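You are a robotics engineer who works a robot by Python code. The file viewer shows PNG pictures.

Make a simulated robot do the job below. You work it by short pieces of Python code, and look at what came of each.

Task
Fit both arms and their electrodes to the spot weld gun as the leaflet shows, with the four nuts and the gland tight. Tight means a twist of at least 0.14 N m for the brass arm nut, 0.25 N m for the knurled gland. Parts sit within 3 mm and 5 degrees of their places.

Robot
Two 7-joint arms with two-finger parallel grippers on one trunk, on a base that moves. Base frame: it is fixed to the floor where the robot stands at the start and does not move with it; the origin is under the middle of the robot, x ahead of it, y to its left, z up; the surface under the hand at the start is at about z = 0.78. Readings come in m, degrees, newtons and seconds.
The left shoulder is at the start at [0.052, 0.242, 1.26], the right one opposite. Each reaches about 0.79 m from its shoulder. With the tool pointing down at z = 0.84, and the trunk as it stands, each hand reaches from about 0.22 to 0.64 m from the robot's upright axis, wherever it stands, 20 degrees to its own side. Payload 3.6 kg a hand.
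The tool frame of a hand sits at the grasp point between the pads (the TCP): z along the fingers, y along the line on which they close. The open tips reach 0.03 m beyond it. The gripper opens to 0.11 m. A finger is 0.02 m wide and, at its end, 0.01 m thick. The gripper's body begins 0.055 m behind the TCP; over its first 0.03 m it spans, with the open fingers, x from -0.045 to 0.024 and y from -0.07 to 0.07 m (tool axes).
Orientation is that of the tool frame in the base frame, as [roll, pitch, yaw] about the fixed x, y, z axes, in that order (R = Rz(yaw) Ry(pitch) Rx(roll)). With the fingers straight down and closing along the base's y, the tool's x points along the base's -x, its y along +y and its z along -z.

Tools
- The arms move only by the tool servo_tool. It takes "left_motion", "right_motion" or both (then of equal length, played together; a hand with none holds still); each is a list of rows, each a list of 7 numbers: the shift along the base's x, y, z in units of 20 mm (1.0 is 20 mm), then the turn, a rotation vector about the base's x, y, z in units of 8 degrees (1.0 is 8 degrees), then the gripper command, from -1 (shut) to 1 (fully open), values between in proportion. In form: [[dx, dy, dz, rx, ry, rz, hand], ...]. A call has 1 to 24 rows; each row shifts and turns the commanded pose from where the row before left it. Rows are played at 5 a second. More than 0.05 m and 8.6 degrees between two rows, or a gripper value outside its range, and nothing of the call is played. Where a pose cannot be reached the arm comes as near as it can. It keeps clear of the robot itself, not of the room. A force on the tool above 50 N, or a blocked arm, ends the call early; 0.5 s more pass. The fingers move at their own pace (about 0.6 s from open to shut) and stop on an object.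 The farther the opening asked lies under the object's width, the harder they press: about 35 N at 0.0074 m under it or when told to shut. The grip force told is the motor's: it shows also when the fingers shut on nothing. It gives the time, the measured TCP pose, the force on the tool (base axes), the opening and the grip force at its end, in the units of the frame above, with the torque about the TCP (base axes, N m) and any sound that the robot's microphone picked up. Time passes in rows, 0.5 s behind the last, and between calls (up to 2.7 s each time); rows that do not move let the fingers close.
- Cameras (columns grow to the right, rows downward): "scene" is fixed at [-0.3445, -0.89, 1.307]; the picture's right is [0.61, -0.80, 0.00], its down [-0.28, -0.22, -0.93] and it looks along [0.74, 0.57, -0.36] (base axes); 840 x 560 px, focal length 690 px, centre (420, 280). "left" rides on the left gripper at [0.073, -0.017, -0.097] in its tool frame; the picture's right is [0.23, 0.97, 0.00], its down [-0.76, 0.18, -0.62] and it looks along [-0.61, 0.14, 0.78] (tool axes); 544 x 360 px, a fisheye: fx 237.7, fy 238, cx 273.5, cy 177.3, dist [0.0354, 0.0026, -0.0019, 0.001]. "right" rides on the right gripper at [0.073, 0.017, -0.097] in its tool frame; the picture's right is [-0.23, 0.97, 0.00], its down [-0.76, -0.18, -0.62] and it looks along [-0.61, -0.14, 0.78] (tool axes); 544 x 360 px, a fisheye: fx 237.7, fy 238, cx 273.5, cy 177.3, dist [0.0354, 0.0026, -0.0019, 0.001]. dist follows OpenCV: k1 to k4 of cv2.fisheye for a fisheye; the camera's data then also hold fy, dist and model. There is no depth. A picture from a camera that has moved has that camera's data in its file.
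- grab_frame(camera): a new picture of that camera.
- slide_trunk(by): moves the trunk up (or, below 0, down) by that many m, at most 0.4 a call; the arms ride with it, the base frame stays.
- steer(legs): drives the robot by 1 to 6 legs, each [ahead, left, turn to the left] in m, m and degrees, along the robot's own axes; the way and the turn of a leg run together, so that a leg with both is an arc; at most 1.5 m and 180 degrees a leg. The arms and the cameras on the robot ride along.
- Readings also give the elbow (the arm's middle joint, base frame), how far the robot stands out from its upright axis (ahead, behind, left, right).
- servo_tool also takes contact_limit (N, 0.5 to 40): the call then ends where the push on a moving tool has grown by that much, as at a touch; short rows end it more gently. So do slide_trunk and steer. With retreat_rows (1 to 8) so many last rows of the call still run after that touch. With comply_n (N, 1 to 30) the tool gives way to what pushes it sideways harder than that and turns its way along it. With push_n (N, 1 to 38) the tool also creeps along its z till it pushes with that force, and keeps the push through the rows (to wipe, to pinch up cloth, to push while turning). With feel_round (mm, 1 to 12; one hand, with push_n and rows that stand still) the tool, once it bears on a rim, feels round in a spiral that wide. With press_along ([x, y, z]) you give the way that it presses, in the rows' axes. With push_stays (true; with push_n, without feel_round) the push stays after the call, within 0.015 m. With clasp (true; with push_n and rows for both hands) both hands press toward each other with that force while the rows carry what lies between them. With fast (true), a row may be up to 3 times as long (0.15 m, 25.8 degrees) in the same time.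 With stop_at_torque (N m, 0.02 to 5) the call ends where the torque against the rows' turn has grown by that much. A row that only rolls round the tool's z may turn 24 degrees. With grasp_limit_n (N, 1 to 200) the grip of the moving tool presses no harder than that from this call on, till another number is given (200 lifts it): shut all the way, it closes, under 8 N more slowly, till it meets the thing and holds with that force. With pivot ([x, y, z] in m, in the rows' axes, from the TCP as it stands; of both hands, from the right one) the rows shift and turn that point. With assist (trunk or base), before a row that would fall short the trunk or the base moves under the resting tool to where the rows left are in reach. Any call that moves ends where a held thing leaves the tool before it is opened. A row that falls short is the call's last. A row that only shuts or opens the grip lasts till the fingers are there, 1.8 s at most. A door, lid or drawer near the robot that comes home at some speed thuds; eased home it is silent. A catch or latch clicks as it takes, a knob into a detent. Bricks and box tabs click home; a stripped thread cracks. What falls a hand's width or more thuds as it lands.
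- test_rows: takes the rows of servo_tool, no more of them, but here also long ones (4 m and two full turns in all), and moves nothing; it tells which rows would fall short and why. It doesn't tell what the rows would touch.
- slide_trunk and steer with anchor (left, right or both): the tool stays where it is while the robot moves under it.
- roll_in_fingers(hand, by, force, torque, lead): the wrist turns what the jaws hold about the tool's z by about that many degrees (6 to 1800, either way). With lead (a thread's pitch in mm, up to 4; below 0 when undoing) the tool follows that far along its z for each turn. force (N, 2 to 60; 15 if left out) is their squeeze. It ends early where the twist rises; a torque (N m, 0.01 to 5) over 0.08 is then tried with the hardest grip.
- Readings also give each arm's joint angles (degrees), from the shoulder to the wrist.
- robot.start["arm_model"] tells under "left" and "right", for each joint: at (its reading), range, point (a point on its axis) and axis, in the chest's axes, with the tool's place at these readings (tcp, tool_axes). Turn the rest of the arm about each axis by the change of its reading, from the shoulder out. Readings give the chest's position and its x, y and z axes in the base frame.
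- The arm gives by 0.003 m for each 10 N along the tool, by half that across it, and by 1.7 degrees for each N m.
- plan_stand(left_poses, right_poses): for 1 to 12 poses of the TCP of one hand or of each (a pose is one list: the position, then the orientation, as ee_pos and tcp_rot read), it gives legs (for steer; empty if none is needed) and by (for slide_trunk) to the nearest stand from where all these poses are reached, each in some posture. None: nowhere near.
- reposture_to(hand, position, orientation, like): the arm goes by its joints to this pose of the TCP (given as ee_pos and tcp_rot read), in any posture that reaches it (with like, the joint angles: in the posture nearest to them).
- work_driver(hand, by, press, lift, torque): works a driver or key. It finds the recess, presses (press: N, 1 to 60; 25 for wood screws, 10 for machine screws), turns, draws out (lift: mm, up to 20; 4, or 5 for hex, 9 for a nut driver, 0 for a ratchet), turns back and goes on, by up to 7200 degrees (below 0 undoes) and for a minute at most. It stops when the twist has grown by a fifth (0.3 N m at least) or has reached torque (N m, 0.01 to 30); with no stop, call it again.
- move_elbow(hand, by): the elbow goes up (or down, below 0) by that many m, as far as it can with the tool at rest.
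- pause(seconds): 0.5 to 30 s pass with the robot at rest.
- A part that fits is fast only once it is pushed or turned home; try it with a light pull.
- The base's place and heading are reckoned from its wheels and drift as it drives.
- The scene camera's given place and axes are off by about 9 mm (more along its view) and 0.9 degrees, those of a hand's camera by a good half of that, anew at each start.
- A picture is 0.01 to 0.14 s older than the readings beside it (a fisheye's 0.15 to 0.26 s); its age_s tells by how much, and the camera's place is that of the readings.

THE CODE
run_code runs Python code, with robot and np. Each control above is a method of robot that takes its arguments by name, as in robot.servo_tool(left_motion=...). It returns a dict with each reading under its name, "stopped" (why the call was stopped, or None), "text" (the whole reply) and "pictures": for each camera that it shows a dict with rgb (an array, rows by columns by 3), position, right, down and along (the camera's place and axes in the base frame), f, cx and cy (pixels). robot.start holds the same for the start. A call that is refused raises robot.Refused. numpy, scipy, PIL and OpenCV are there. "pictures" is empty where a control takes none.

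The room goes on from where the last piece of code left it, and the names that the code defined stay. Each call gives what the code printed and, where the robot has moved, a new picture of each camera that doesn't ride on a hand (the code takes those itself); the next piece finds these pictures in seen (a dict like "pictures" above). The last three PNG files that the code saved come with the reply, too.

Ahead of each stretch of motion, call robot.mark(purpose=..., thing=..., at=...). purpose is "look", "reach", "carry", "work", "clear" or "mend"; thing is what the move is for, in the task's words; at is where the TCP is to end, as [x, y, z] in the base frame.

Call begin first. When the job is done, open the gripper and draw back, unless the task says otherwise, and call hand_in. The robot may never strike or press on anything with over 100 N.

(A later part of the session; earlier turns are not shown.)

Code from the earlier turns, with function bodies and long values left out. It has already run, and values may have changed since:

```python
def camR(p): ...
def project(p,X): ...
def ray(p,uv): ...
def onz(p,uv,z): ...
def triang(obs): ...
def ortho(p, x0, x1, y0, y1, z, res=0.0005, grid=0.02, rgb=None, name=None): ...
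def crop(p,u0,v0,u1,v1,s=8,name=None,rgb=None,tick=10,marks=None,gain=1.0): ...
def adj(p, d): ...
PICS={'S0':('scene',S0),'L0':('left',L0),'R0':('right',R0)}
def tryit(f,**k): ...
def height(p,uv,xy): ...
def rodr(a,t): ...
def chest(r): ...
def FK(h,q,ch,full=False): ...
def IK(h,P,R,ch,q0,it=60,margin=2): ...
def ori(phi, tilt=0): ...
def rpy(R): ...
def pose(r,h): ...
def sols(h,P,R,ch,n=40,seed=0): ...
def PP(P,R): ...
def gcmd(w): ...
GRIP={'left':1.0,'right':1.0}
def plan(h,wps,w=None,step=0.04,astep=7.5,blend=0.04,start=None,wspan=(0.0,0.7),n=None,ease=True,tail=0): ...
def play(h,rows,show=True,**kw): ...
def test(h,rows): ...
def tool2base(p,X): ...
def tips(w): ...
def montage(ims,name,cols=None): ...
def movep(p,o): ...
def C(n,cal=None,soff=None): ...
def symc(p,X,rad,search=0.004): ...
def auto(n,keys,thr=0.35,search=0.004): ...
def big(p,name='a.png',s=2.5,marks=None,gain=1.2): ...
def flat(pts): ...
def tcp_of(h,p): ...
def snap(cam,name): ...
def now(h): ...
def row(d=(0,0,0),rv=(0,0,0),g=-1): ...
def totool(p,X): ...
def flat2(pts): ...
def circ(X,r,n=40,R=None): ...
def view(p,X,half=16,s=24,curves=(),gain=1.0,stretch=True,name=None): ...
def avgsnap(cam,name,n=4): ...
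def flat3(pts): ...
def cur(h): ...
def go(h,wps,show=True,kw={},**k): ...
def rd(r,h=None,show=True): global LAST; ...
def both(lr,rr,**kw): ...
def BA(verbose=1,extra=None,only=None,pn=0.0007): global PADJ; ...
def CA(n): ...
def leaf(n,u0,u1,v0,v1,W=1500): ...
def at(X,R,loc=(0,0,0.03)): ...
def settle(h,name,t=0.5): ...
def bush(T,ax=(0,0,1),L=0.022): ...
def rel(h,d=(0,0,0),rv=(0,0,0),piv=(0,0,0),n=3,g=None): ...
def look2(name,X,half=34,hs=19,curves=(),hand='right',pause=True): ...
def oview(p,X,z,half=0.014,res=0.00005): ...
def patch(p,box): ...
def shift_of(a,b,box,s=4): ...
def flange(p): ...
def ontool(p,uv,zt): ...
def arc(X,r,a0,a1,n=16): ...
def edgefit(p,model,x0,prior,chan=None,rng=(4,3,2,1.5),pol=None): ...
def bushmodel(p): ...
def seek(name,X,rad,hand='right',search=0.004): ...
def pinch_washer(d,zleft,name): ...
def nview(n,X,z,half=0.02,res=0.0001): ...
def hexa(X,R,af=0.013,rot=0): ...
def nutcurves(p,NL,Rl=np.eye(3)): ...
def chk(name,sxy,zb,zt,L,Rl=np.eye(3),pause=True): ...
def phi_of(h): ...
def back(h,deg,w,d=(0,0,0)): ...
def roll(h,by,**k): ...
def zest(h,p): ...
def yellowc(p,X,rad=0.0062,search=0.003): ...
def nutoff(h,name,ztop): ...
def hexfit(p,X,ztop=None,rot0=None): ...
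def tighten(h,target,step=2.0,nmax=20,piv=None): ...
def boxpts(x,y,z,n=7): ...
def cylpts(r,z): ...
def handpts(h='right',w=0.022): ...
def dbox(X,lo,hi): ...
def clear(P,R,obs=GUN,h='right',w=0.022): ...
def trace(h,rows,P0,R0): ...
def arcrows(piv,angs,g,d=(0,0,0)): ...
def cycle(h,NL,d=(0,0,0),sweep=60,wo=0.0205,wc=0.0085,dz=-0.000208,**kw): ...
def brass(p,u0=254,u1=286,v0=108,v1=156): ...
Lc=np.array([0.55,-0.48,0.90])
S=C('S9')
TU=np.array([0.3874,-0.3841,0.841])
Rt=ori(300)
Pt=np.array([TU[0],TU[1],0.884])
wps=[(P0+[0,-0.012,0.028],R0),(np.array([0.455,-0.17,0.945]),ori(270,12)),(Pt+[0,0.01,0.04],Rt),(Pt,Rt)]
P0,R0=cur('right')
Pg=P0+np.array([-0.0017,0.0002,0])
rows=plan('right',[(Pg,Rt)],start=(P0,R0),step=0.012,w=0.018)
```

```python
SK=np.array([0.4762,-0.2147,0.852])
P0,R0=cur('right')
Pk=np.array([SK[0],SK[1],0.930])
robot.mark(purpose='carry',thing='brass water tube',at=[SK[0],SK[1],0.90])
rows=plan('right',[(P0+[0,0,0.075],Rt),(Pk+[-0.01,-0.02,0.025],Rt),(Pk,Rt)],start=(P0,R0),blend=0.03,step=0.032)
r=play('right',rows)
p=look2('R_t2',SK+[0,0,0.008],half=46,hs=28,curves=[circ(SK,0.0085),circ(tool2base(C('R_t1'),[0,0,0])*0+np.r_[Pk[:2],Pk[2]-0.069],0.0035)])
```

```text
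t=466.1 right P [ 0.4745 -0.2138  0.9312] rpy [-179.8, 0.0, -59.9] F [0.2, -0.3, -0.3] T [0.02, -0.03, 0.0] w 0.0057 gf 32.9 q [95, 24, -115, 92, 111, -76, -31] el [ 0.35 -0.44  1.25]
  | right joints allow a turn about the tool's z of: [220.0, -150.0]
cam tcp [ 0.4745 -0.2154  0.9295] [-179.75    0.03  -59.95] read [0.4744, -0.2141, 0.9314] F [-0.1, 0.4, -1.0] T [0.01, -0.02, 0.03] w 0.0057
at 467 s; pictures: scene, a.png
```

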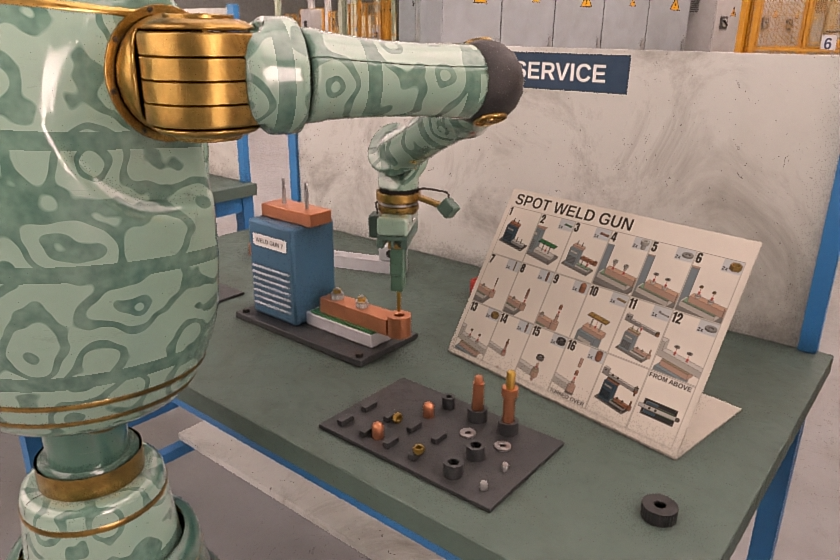

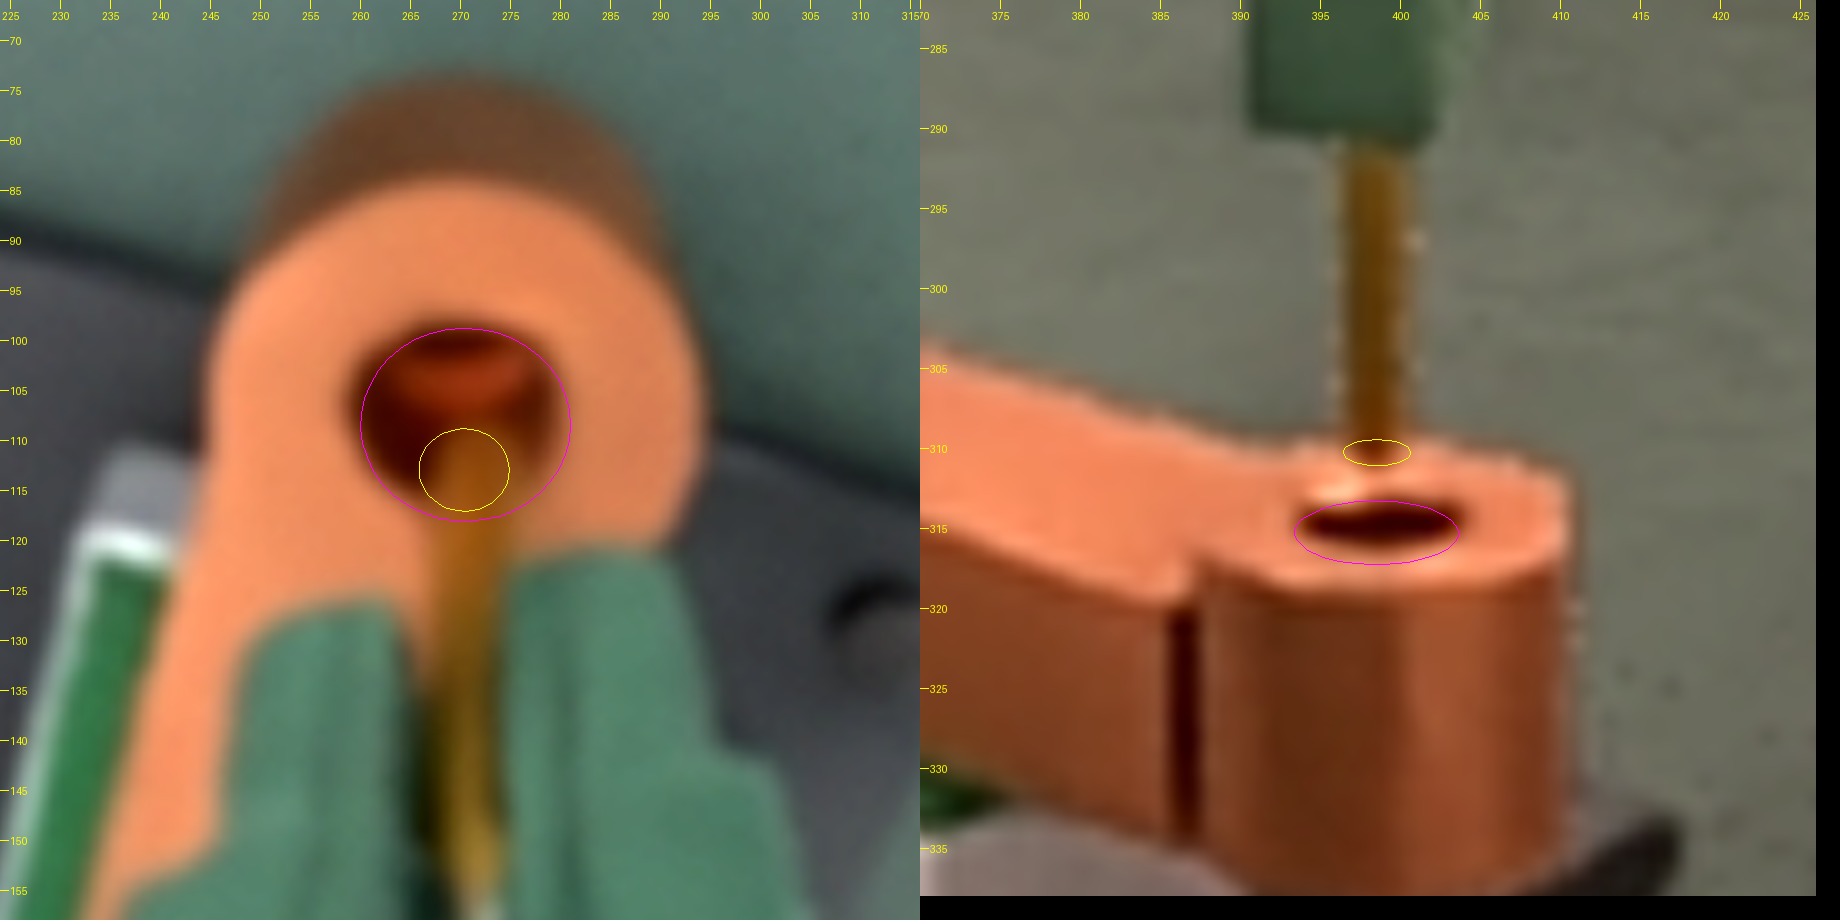

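```python
S=C('S8')
m=lambda x:[circ(SK+[x[0],x[1],0],x[2]),arc(SK+[x[0],x[1],0],x[3],-170,10)]
x,e=edgefit(p,m,[0.0012,0.0,0.0087,0.0195],[0.003,0.003,0.001,0.002]); print(x.round(4),e); SKc=SK+[x[0],x[1],0]; print('socket',SKc)
# tube edges
def colprof(p,v0,v1,u0,u1,ch):
    a=p['rgb'][v0:v1,u0:u1].astype(float).mean(0)@np.array(ch,float); return a
for v in (294,298,302,305):
    a=colprof(S,v,v+3,391,407,[0,0,1]); w=np.clip(np.median(np.r_[a[:3],a[-3:]])-a,0,None); print(v+1,round((w*np.arange(391,407)).sum()/w.sum(),2), project(S,np.r_[SKc[:2],0.852+(315-v-1)*0.0018]).round(2))
for v in (112,116,119):
    a=colprof(p,v,v+2,262,282,[-0.45,1,-0.75]); print(v,a.round(0))
print('axis px',[project(p,tool2base(p,[0,0,z])).round(1) for z in (0.04,0.05,0.06,0.069)])
view(p,SK+[0,0,0.008],half=26,s=32,curves=m(x)+[circ(tool2base(p,[0,0,0.069]),0.0035),circ(SKc-[0,0,0.02],0.004),circ(SKc-[0,0,0.02],0.0085)],name='a.png')
```

```text
[ 0.001  -0.0007  0.0085  0.0198] 0.32
socket [ 0.47724091 -0.21537714  0.852     ]
295 398.53 [399.35 295.01]
299 398.41 [399.33 299.08]
303 398.28 [399.31 303.14]
306 398.21 [399.3  306.17]
112 [-14. -12. -10.  -9.  -9.  -8.  -8.  -7.  -5.  -5.  -5.  -4.  -6.  -7.  -9. -10. -13. -16. -18. -19.]
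116 [-22. -22. -20. -17. -14. -11.  -9.  -8.  -5.  -5.  -4.  -4.  -5.  -7.  -9. -13. -16. -18. -18. -19.]
119 [-22. -23. -22. -21. -19. -14.  -9.  -6.  -4.  -2.  -2.  -2.  -3.  -6. -10. -13. -14. -14. -16. -15.]
axis px [array([272.4, 129.7]), array([272.4, 123.3]), array([272.4, 117.4]), array([272.4, 112.7])]
at 467 s; pictures: a.png
```

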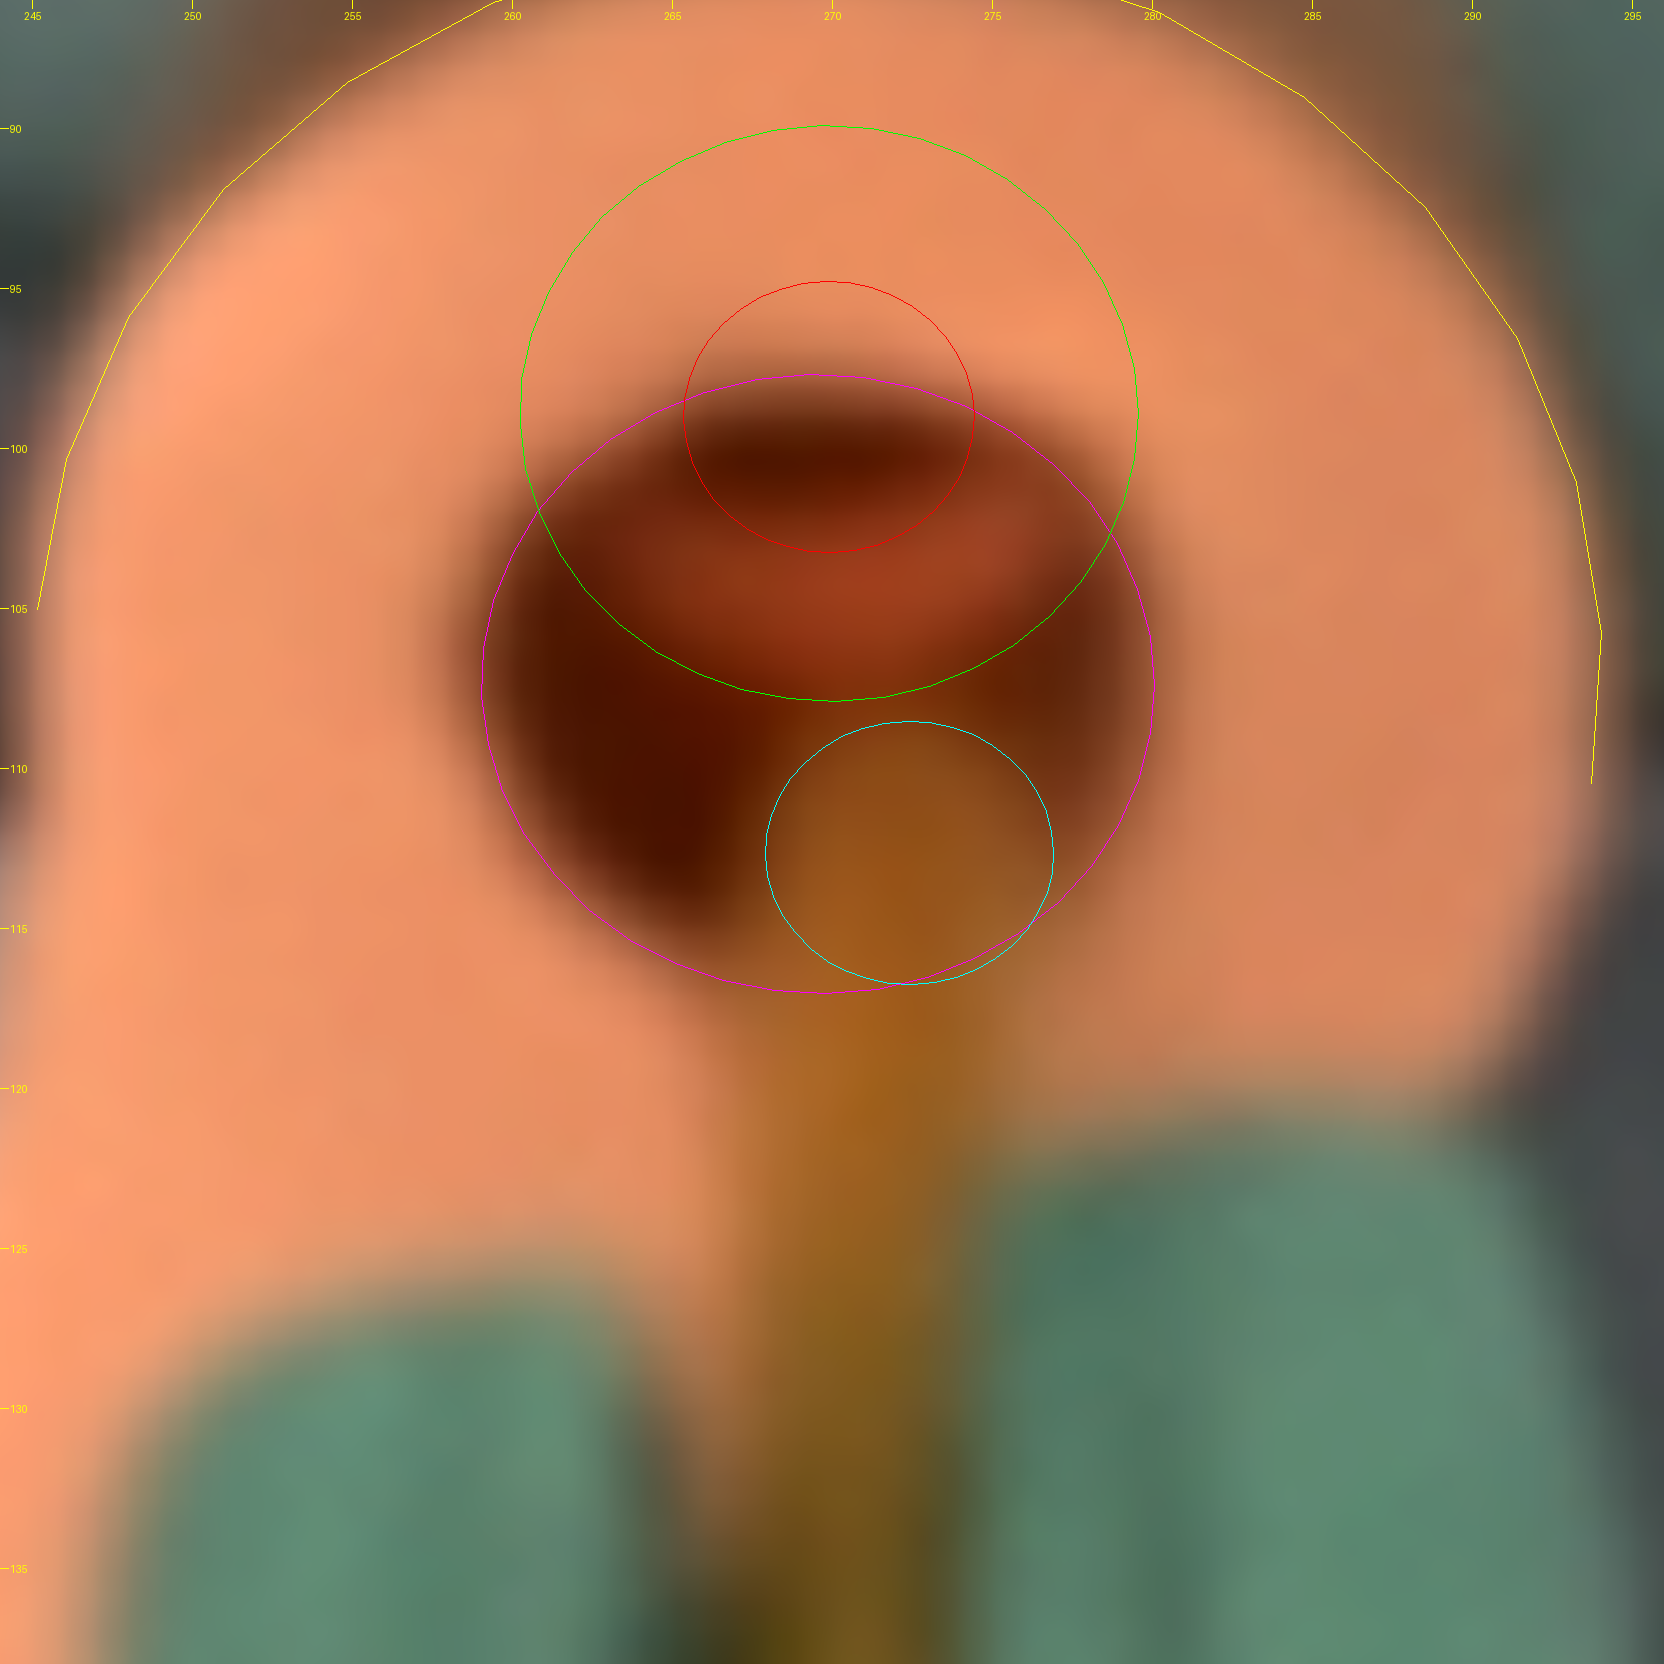

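```python
g=-1
rows=[row((0.0014,-0.0001,-0.003)),row((0.0007,0,-0.006))]+[row((0,0,-0.005))]*3+[row((0,0,-0.0025))]*9
r=play('right',rows,contact_limit=4)
print('tip z',r['right_ee_pos'][2]-0.0012-0.069)
p=look2('R_t3',SK+[0,0,0.008],half=46,hs=28,curves=[circ(SKc,0.0085)],pause=False)
```

```text
t=469.4 right P [ 0.4774 -0.2139  0.8976] rpy [-179.8, 0.0, -59.9] F [-0.2, 0.4, 0.7] T [0.01, 0.08, 0.01] w 0.0057 gf 32.6 q [92, 22, -117, 88, 108, -73, -33] el [ 0.35 -0.44  1.22]
  | right joints allow a turn about the tool's z of: [220.0, -140.0]
  | stopped in row 11 (right hand): the force on the tool changed by as much as was asked; the commanded pose now lies on the row's line, as far along as the tool got
tip z 0.8273999999999999
cam tcp [ 0.476  -0.2152  0.8962] [-179.78    0.    -59.95] read [0.4774, -0.2139, 0.8976] F [-0.2, 0.4, 0.7] T [0.01, 0.08, 0.01] w 0.0057
at 469 s; pictures: scene, a.png
```

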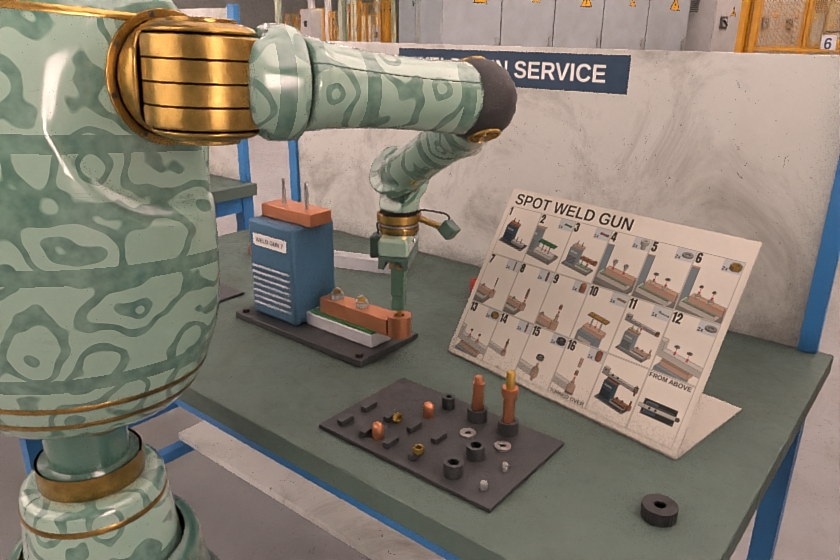

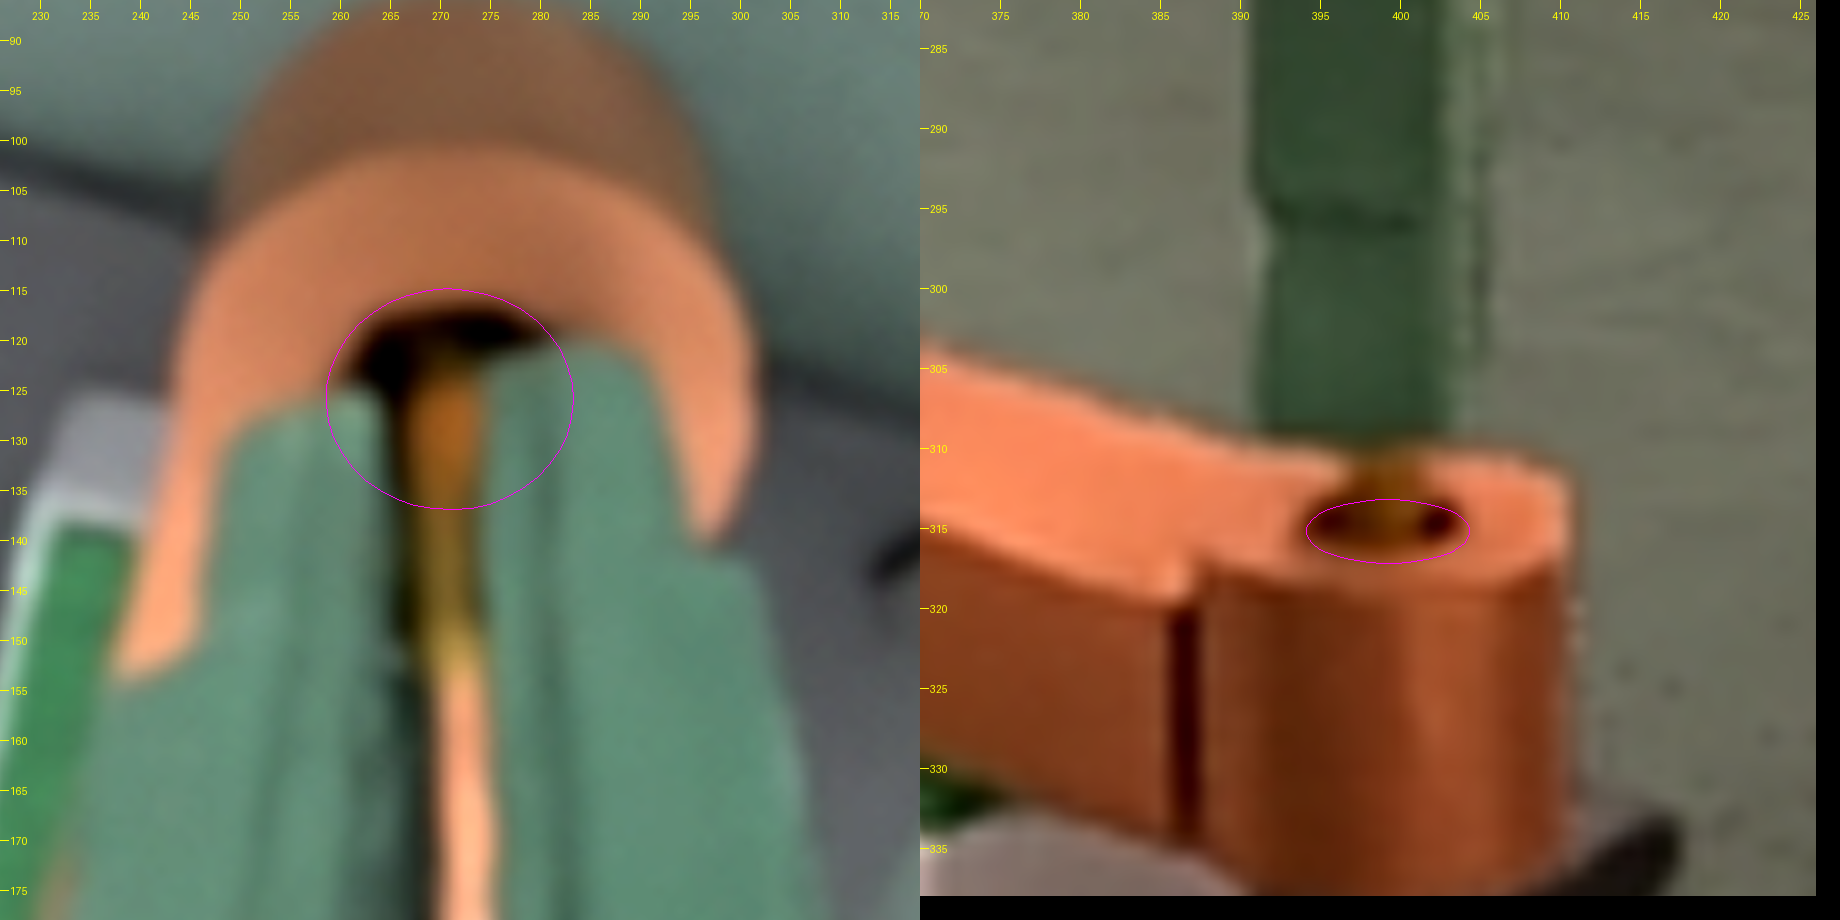

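```python
robot.mark(purpose='work',thing='brass water tube',at=[SKc[0],SKc[1],0.889])
r=play('right',[row((-0.0005,0.0006,0))],show=False)
r=play('right',[row()]*4,push_n=14,feel_round=2.5)
print('tip z',r['right_ee_pos'][2]-0.0012-0.069)
p=look2('R_t4',SK+[0,0,0.008],half=46,hs=28,curves=[circ(SKc,0.0085)],pause=False)
```

```text
t=487.1 right P [ 0.4771 -0.2133  0.8901] rpy [-179.7, 0.4, -60.5] F [-3.8, 1.3, 7.8] T [0.15, 0.24, -0.02] w 0.0057 gf 32.4 q [90, 22, -115, 87, 106, -74, -32] el [ 0.35 -0.44  1.21]
  | right joints allow a turn about the tool's z of: [220.0, -140.0]
  | the right tool went since the first touch: [0.0, 0.0005, -0.0018]
tip z 0.8199000000000001
cam tcp [ 0.4758 -0.2149  0.8886] [-179.72    0.09  -60.55] read [0.4771, -0.2133, 0.8901] F [-3.8, 1.3, 7.8] T [0.15, 0.24, -0.02] w 0.0057
at 487 s; pictures: scene, a.png
```

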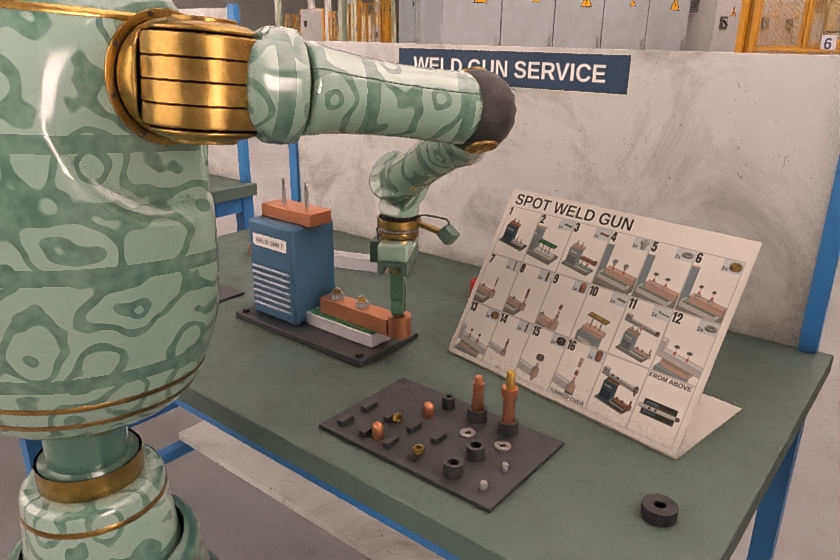

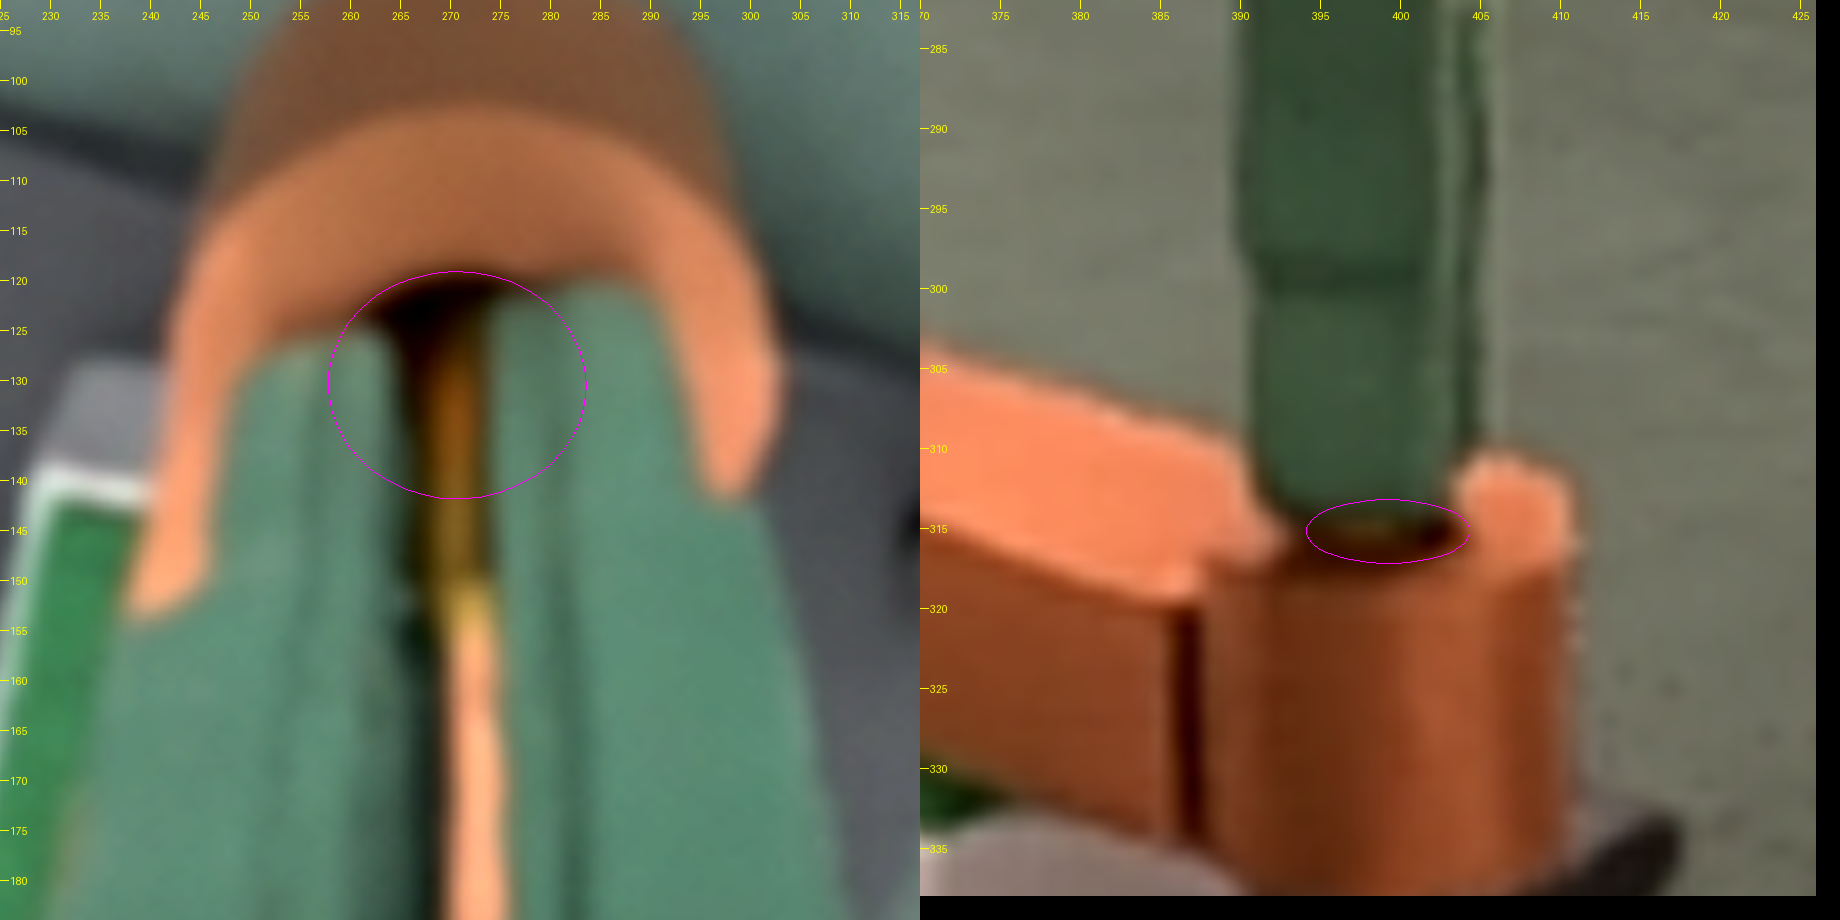

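```python
r=play('right',[row((-0.0008,0.0003,-0.001))]+[row((0,0,-0.001))]*3+[row()]*2)
print('tip z',r['right_ee_pos'][2]-0.0012-0.069)
snap('right','R_t5')
Fz=r['right_force'][2]
r=play('right',[row((0,0,Fz*0.00015))]*2+[row()]*2)
r=play('right',[row((0,0,0.0008))]*3+[row()]*2)
print('tip z',r['right_ee_pos'][2]-0.0012-0.069)
p=look2('R_t6',SK+[0,0,0.008],half=46,hs=28,curves=[circ(SKc,0.0085)],pause=False)
```

```text
t=488.5 right P [ 0.4774 -0.2131  0.89  ] rpy [180.0, -0.1, -60.0] F [-4.3, 1.2, 16.0] T [0.0, 0.24, 0.02] w 0.0057 gf 32.4 q [90, 22, -115, 86, 107, -74, -33] el [ 0.35 -0.44  1.21]
  | right joints allow a turn about the tool's z of: [220.0, -140.0]
tip z 0.8198000000000001
t=489.4 right P [ 0.4775 -0.2133  0.8901] rpy [-180.0, 0.2, -60.0] F [-3.3, 2.2, 3.4] T [0.14, 0.25, -0.02] w 0.0057 gf 32.1 q [90, 22, -115, 87, 107, -74, -33] el [ 0.35 -0.44  1.21]
  | right joints allow a turn about the tool's z of: [220.0, -140.0]
t=490.5 right P [ 0.4772 -0.2136  0.8903] rpy [-179.9, 0.1, -60.1] F [-1.9, 2.7, -1.0] T [0.15, 0.12, -0.02] w 0.0057 gf 32.5 q [90, 22, -115, 87, 106, -74, -32] el [ 0.35 -0.44  1.21]
  | right joints allow a turn about the tool's z of: [220.0, -140.0]
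tip z 0.8201
cam tcp [ 0.4781 -0.2139  0.8879] [-179.89   -0.06  -60.13] read [0.4772, -0.2136, 0.8903] F [-1.9, 2.7, -1.0] T [0.15, 0.12, -0.02] w 0.0057
at 491 s; pictures: scene, a.png
```

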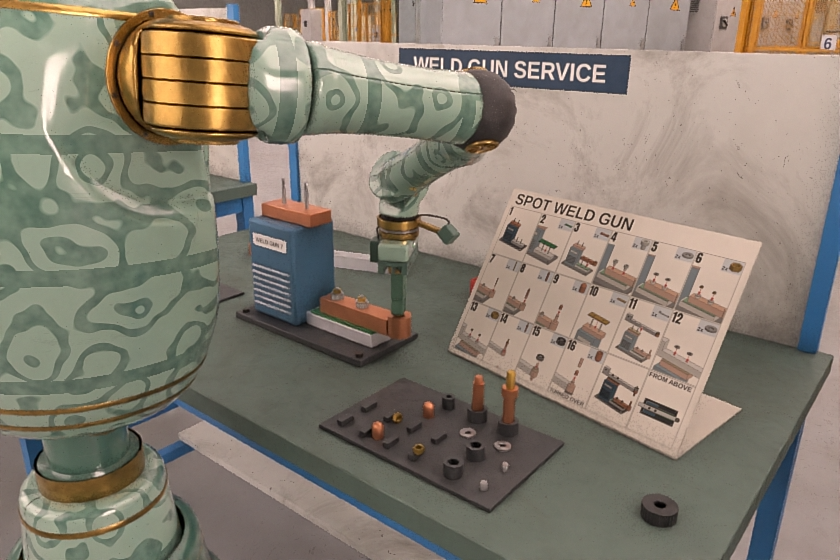

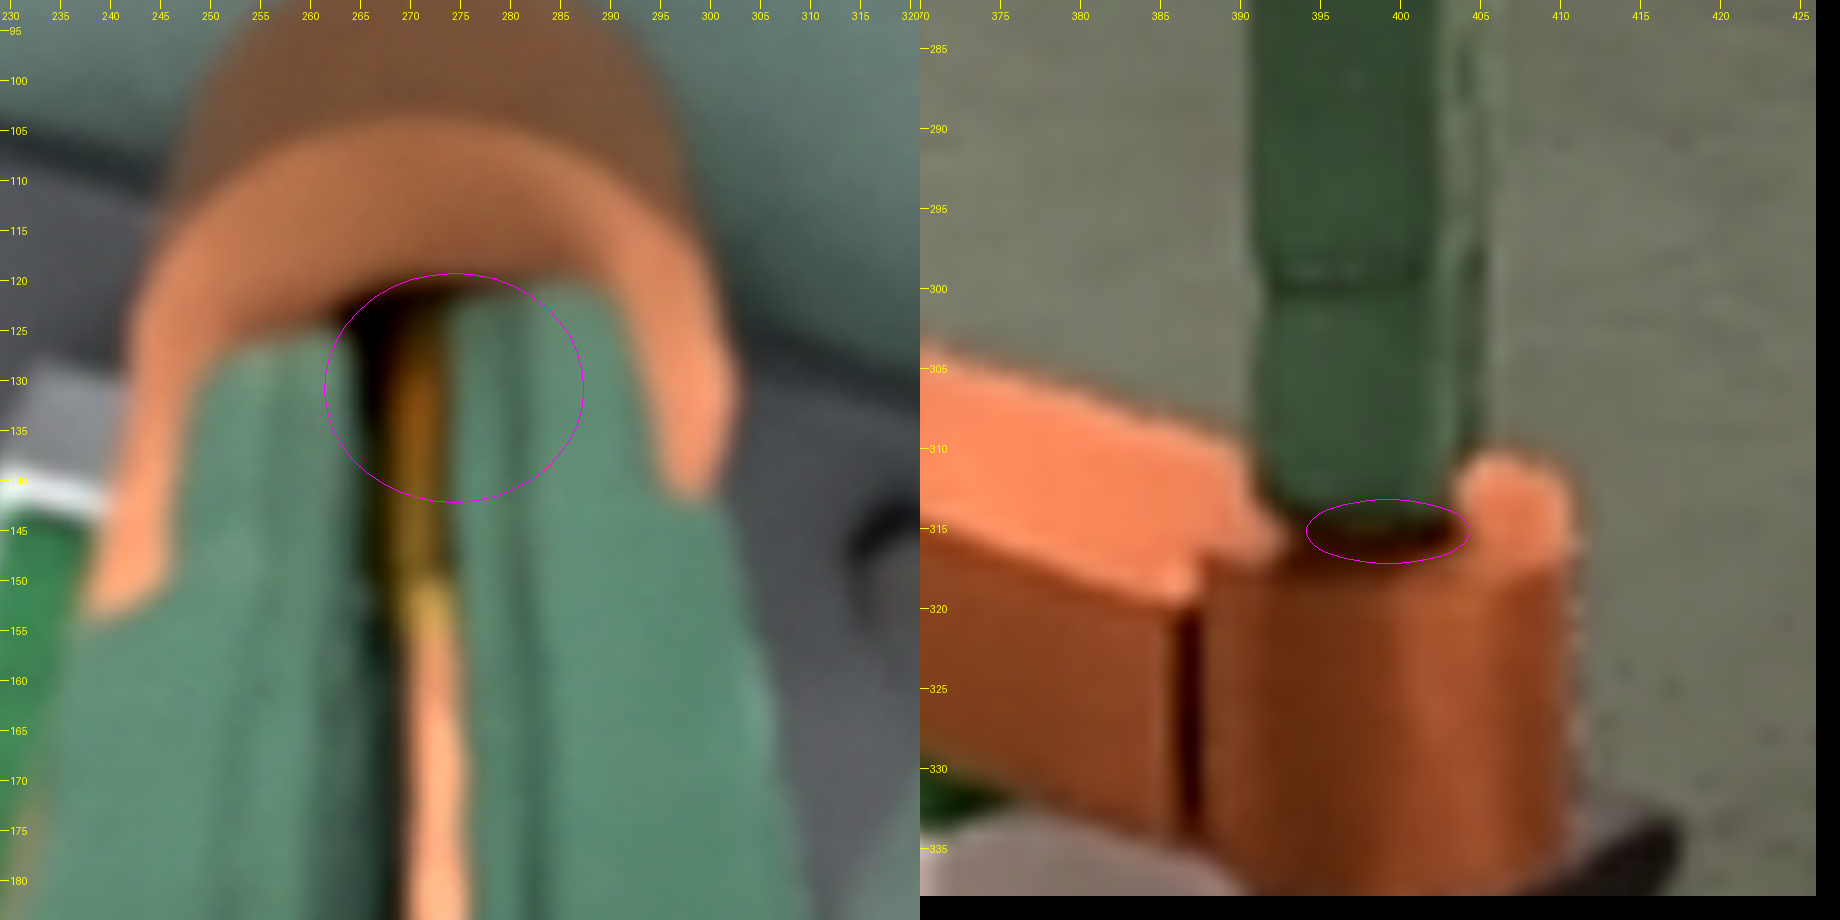

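```python
r=play('right',[row((-0.0003,0.0004,0.001)),row((0,0,0.001))]+[row()]*2)
print('tip z',r['right_ee_pos'][2]-0.0012-0.069)
```

```text
t=491.4 right P [ 0.477  -0.2145  0.8913] rpy [-179.8, 0.0, -59.9] F [-0.9, 2.7, -0.2] T [0.23, 0.07, 0.01] w 0.0057 gf 32.8 q [90, 22, -115, 88, 106, -74, -32] el [ 0.35 -0.44  1.21]
  | right joints allow a turn about the tool's z of: [220.0, -140.0]
tip z 0.8210999999999999
at 491 s; pictures: scene
```

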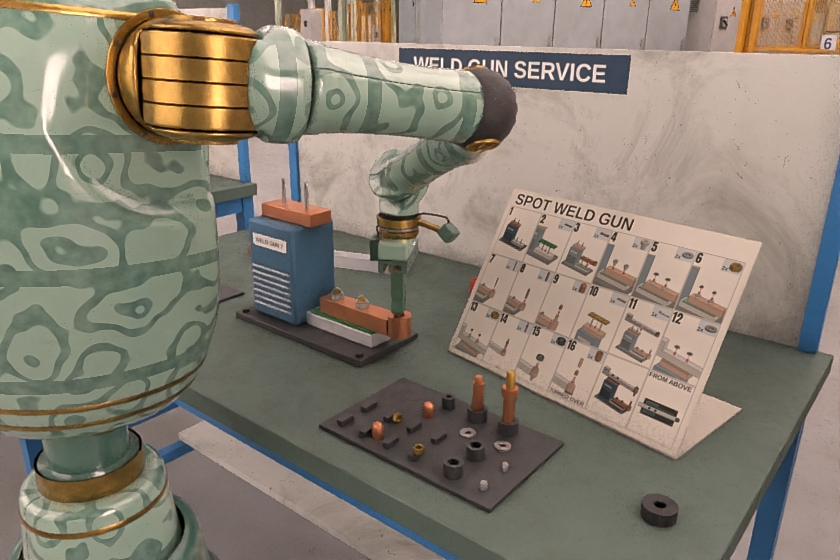

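```python
r=play('right',[row((0,0.0004,-0.002))]+[row((0,0,-0.002))]*4+[row((0,0,-0.001))]+[row()]*2)
print('tip z',r['right_ee_pos'][2]-0.0012-0.069)
p=look2('R_t7',SK+[0,0,0.008],half=46,hs=28,curves=[circ(SKc,0.0085)],pause=False)
```

```text
t=493.1 right P [ 0.4774 -0.2135  0.8872] rpy [-179.7, -0.4, -60.1] F [-1.2, -0.4, 19.9] T [-0.14, 0.09, 0.0] w 0.0057 gf 32.5 q [90, 22, -115, 87, 106, -74, -32] el [ 0.35 -0.44  1.21]
  | right joints allow a turn about the tool's z of: [220.0, -140.0]
tip z 0.817
cam tcp [ 0.476  -0.2141  0.8882] [-179.67   -0.59  -60.1 ] read [0.4774, -0.2135, 0.8872] F [-1.2, -0.4, 19.9] T [-0.14, 0.09, 0.0] w 0.0057
at 493 s; pictures: scene, a.png
```

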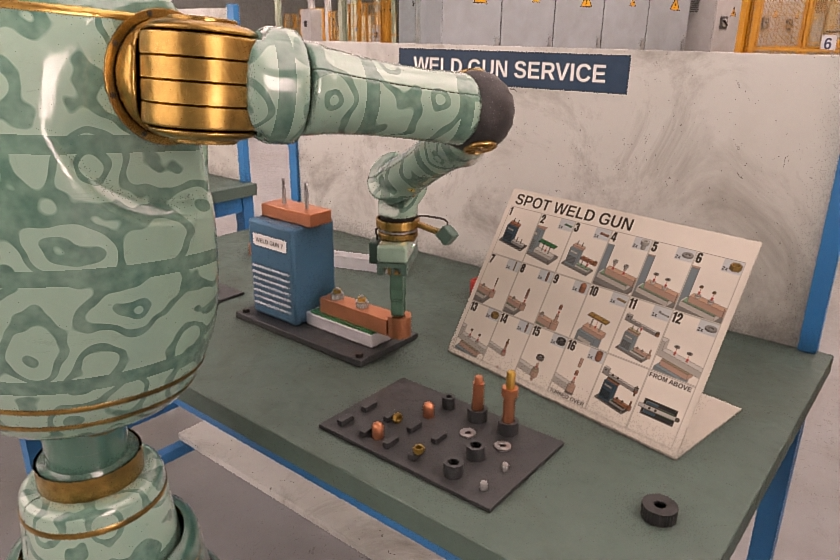

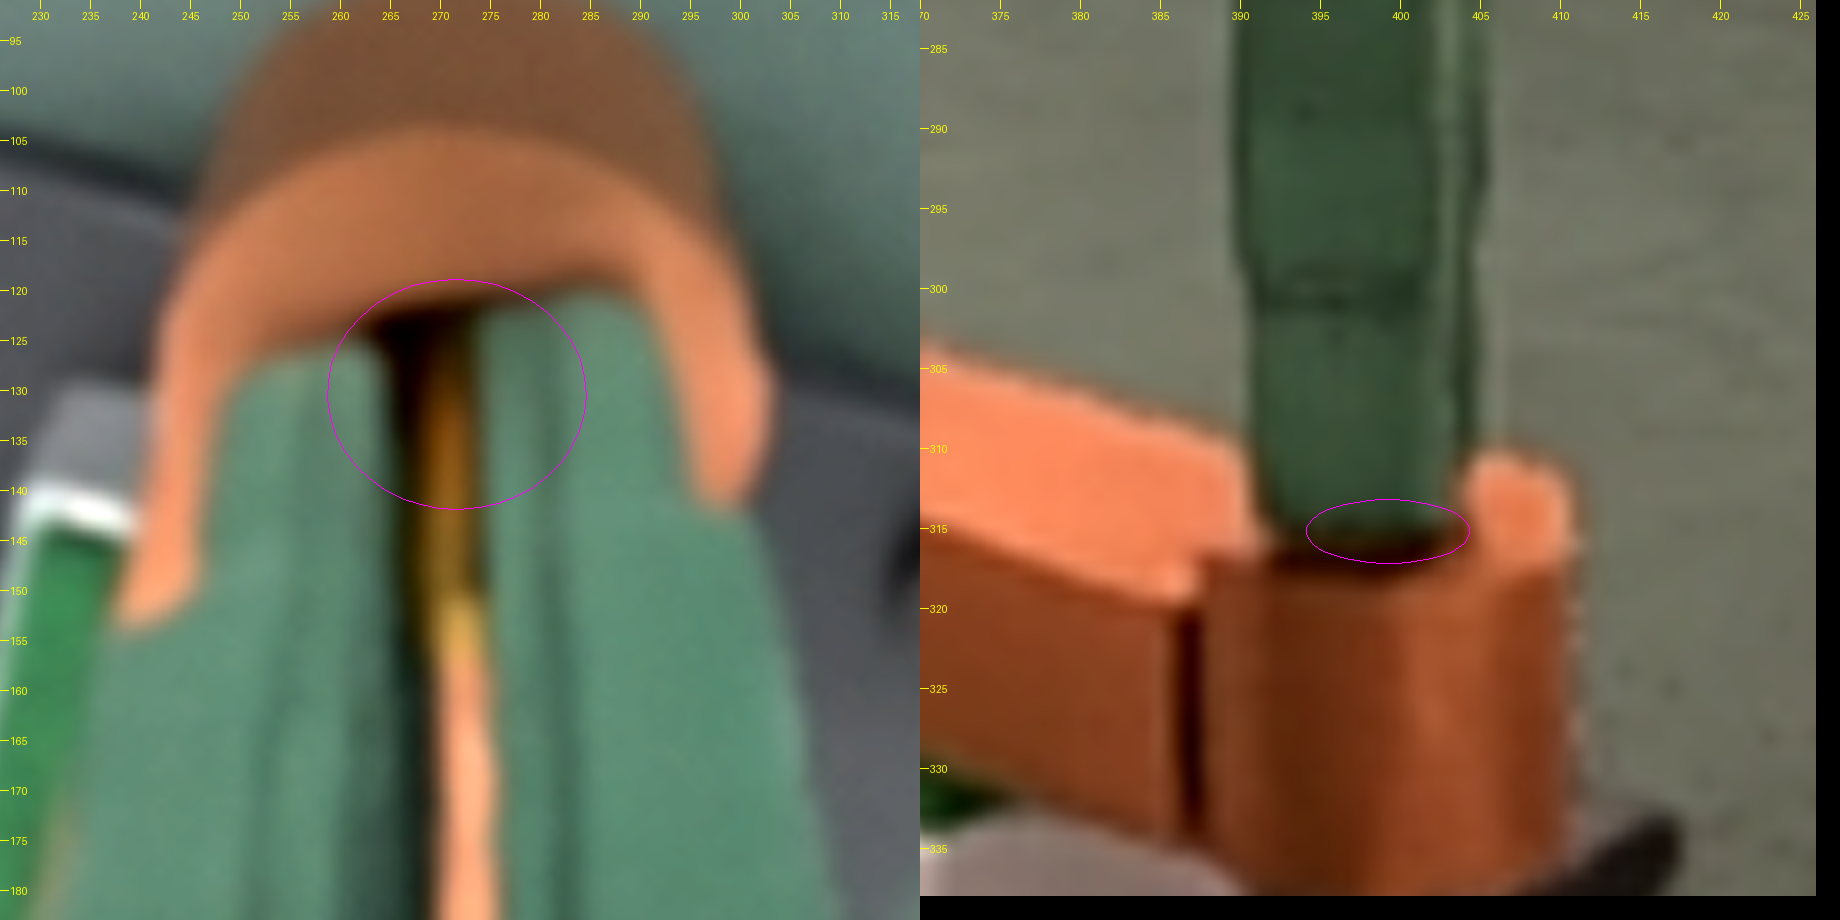

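```python
r=play('right',[row((0,0,0.003))]*2+[row((0,0,0.0012))]*2+[row()]*2)
print('tip z',r['right_ee_pos'][2]-0.0012-0.069)
p=look2('R_t8',SK+[0,0,0.008],half=46,hs=28,curves=[circ(SKc,0.0085)],pause=False)
```

```text
t=494.4 right P [ 0.4777 -0.2136  0.8873] rpy [-180.0, -0.3, -60.0] F [-1.7, 0.7, 1.4] T [0.05, 0.12, 0.01] w 0.0057 gf 32.8 q [90, 22, -114, 87, 106, -74, -32] el [ 0.35 -0.44  1.21]
  | right joints allow a turn about the tool's z of: [220.0, -140.0]
tip z 0.8170999999999999
cam tcp [ 0.475  -0.2141  0.8869] [-179.91   -0.36  -60.17] read [0.4777, -0.2136, 0.8873] F [-1.7, 0.7, 1.4] T [0.05, 0.12, 0.01] w 0.0057
at 494 s; pictures: scene, a.png
```

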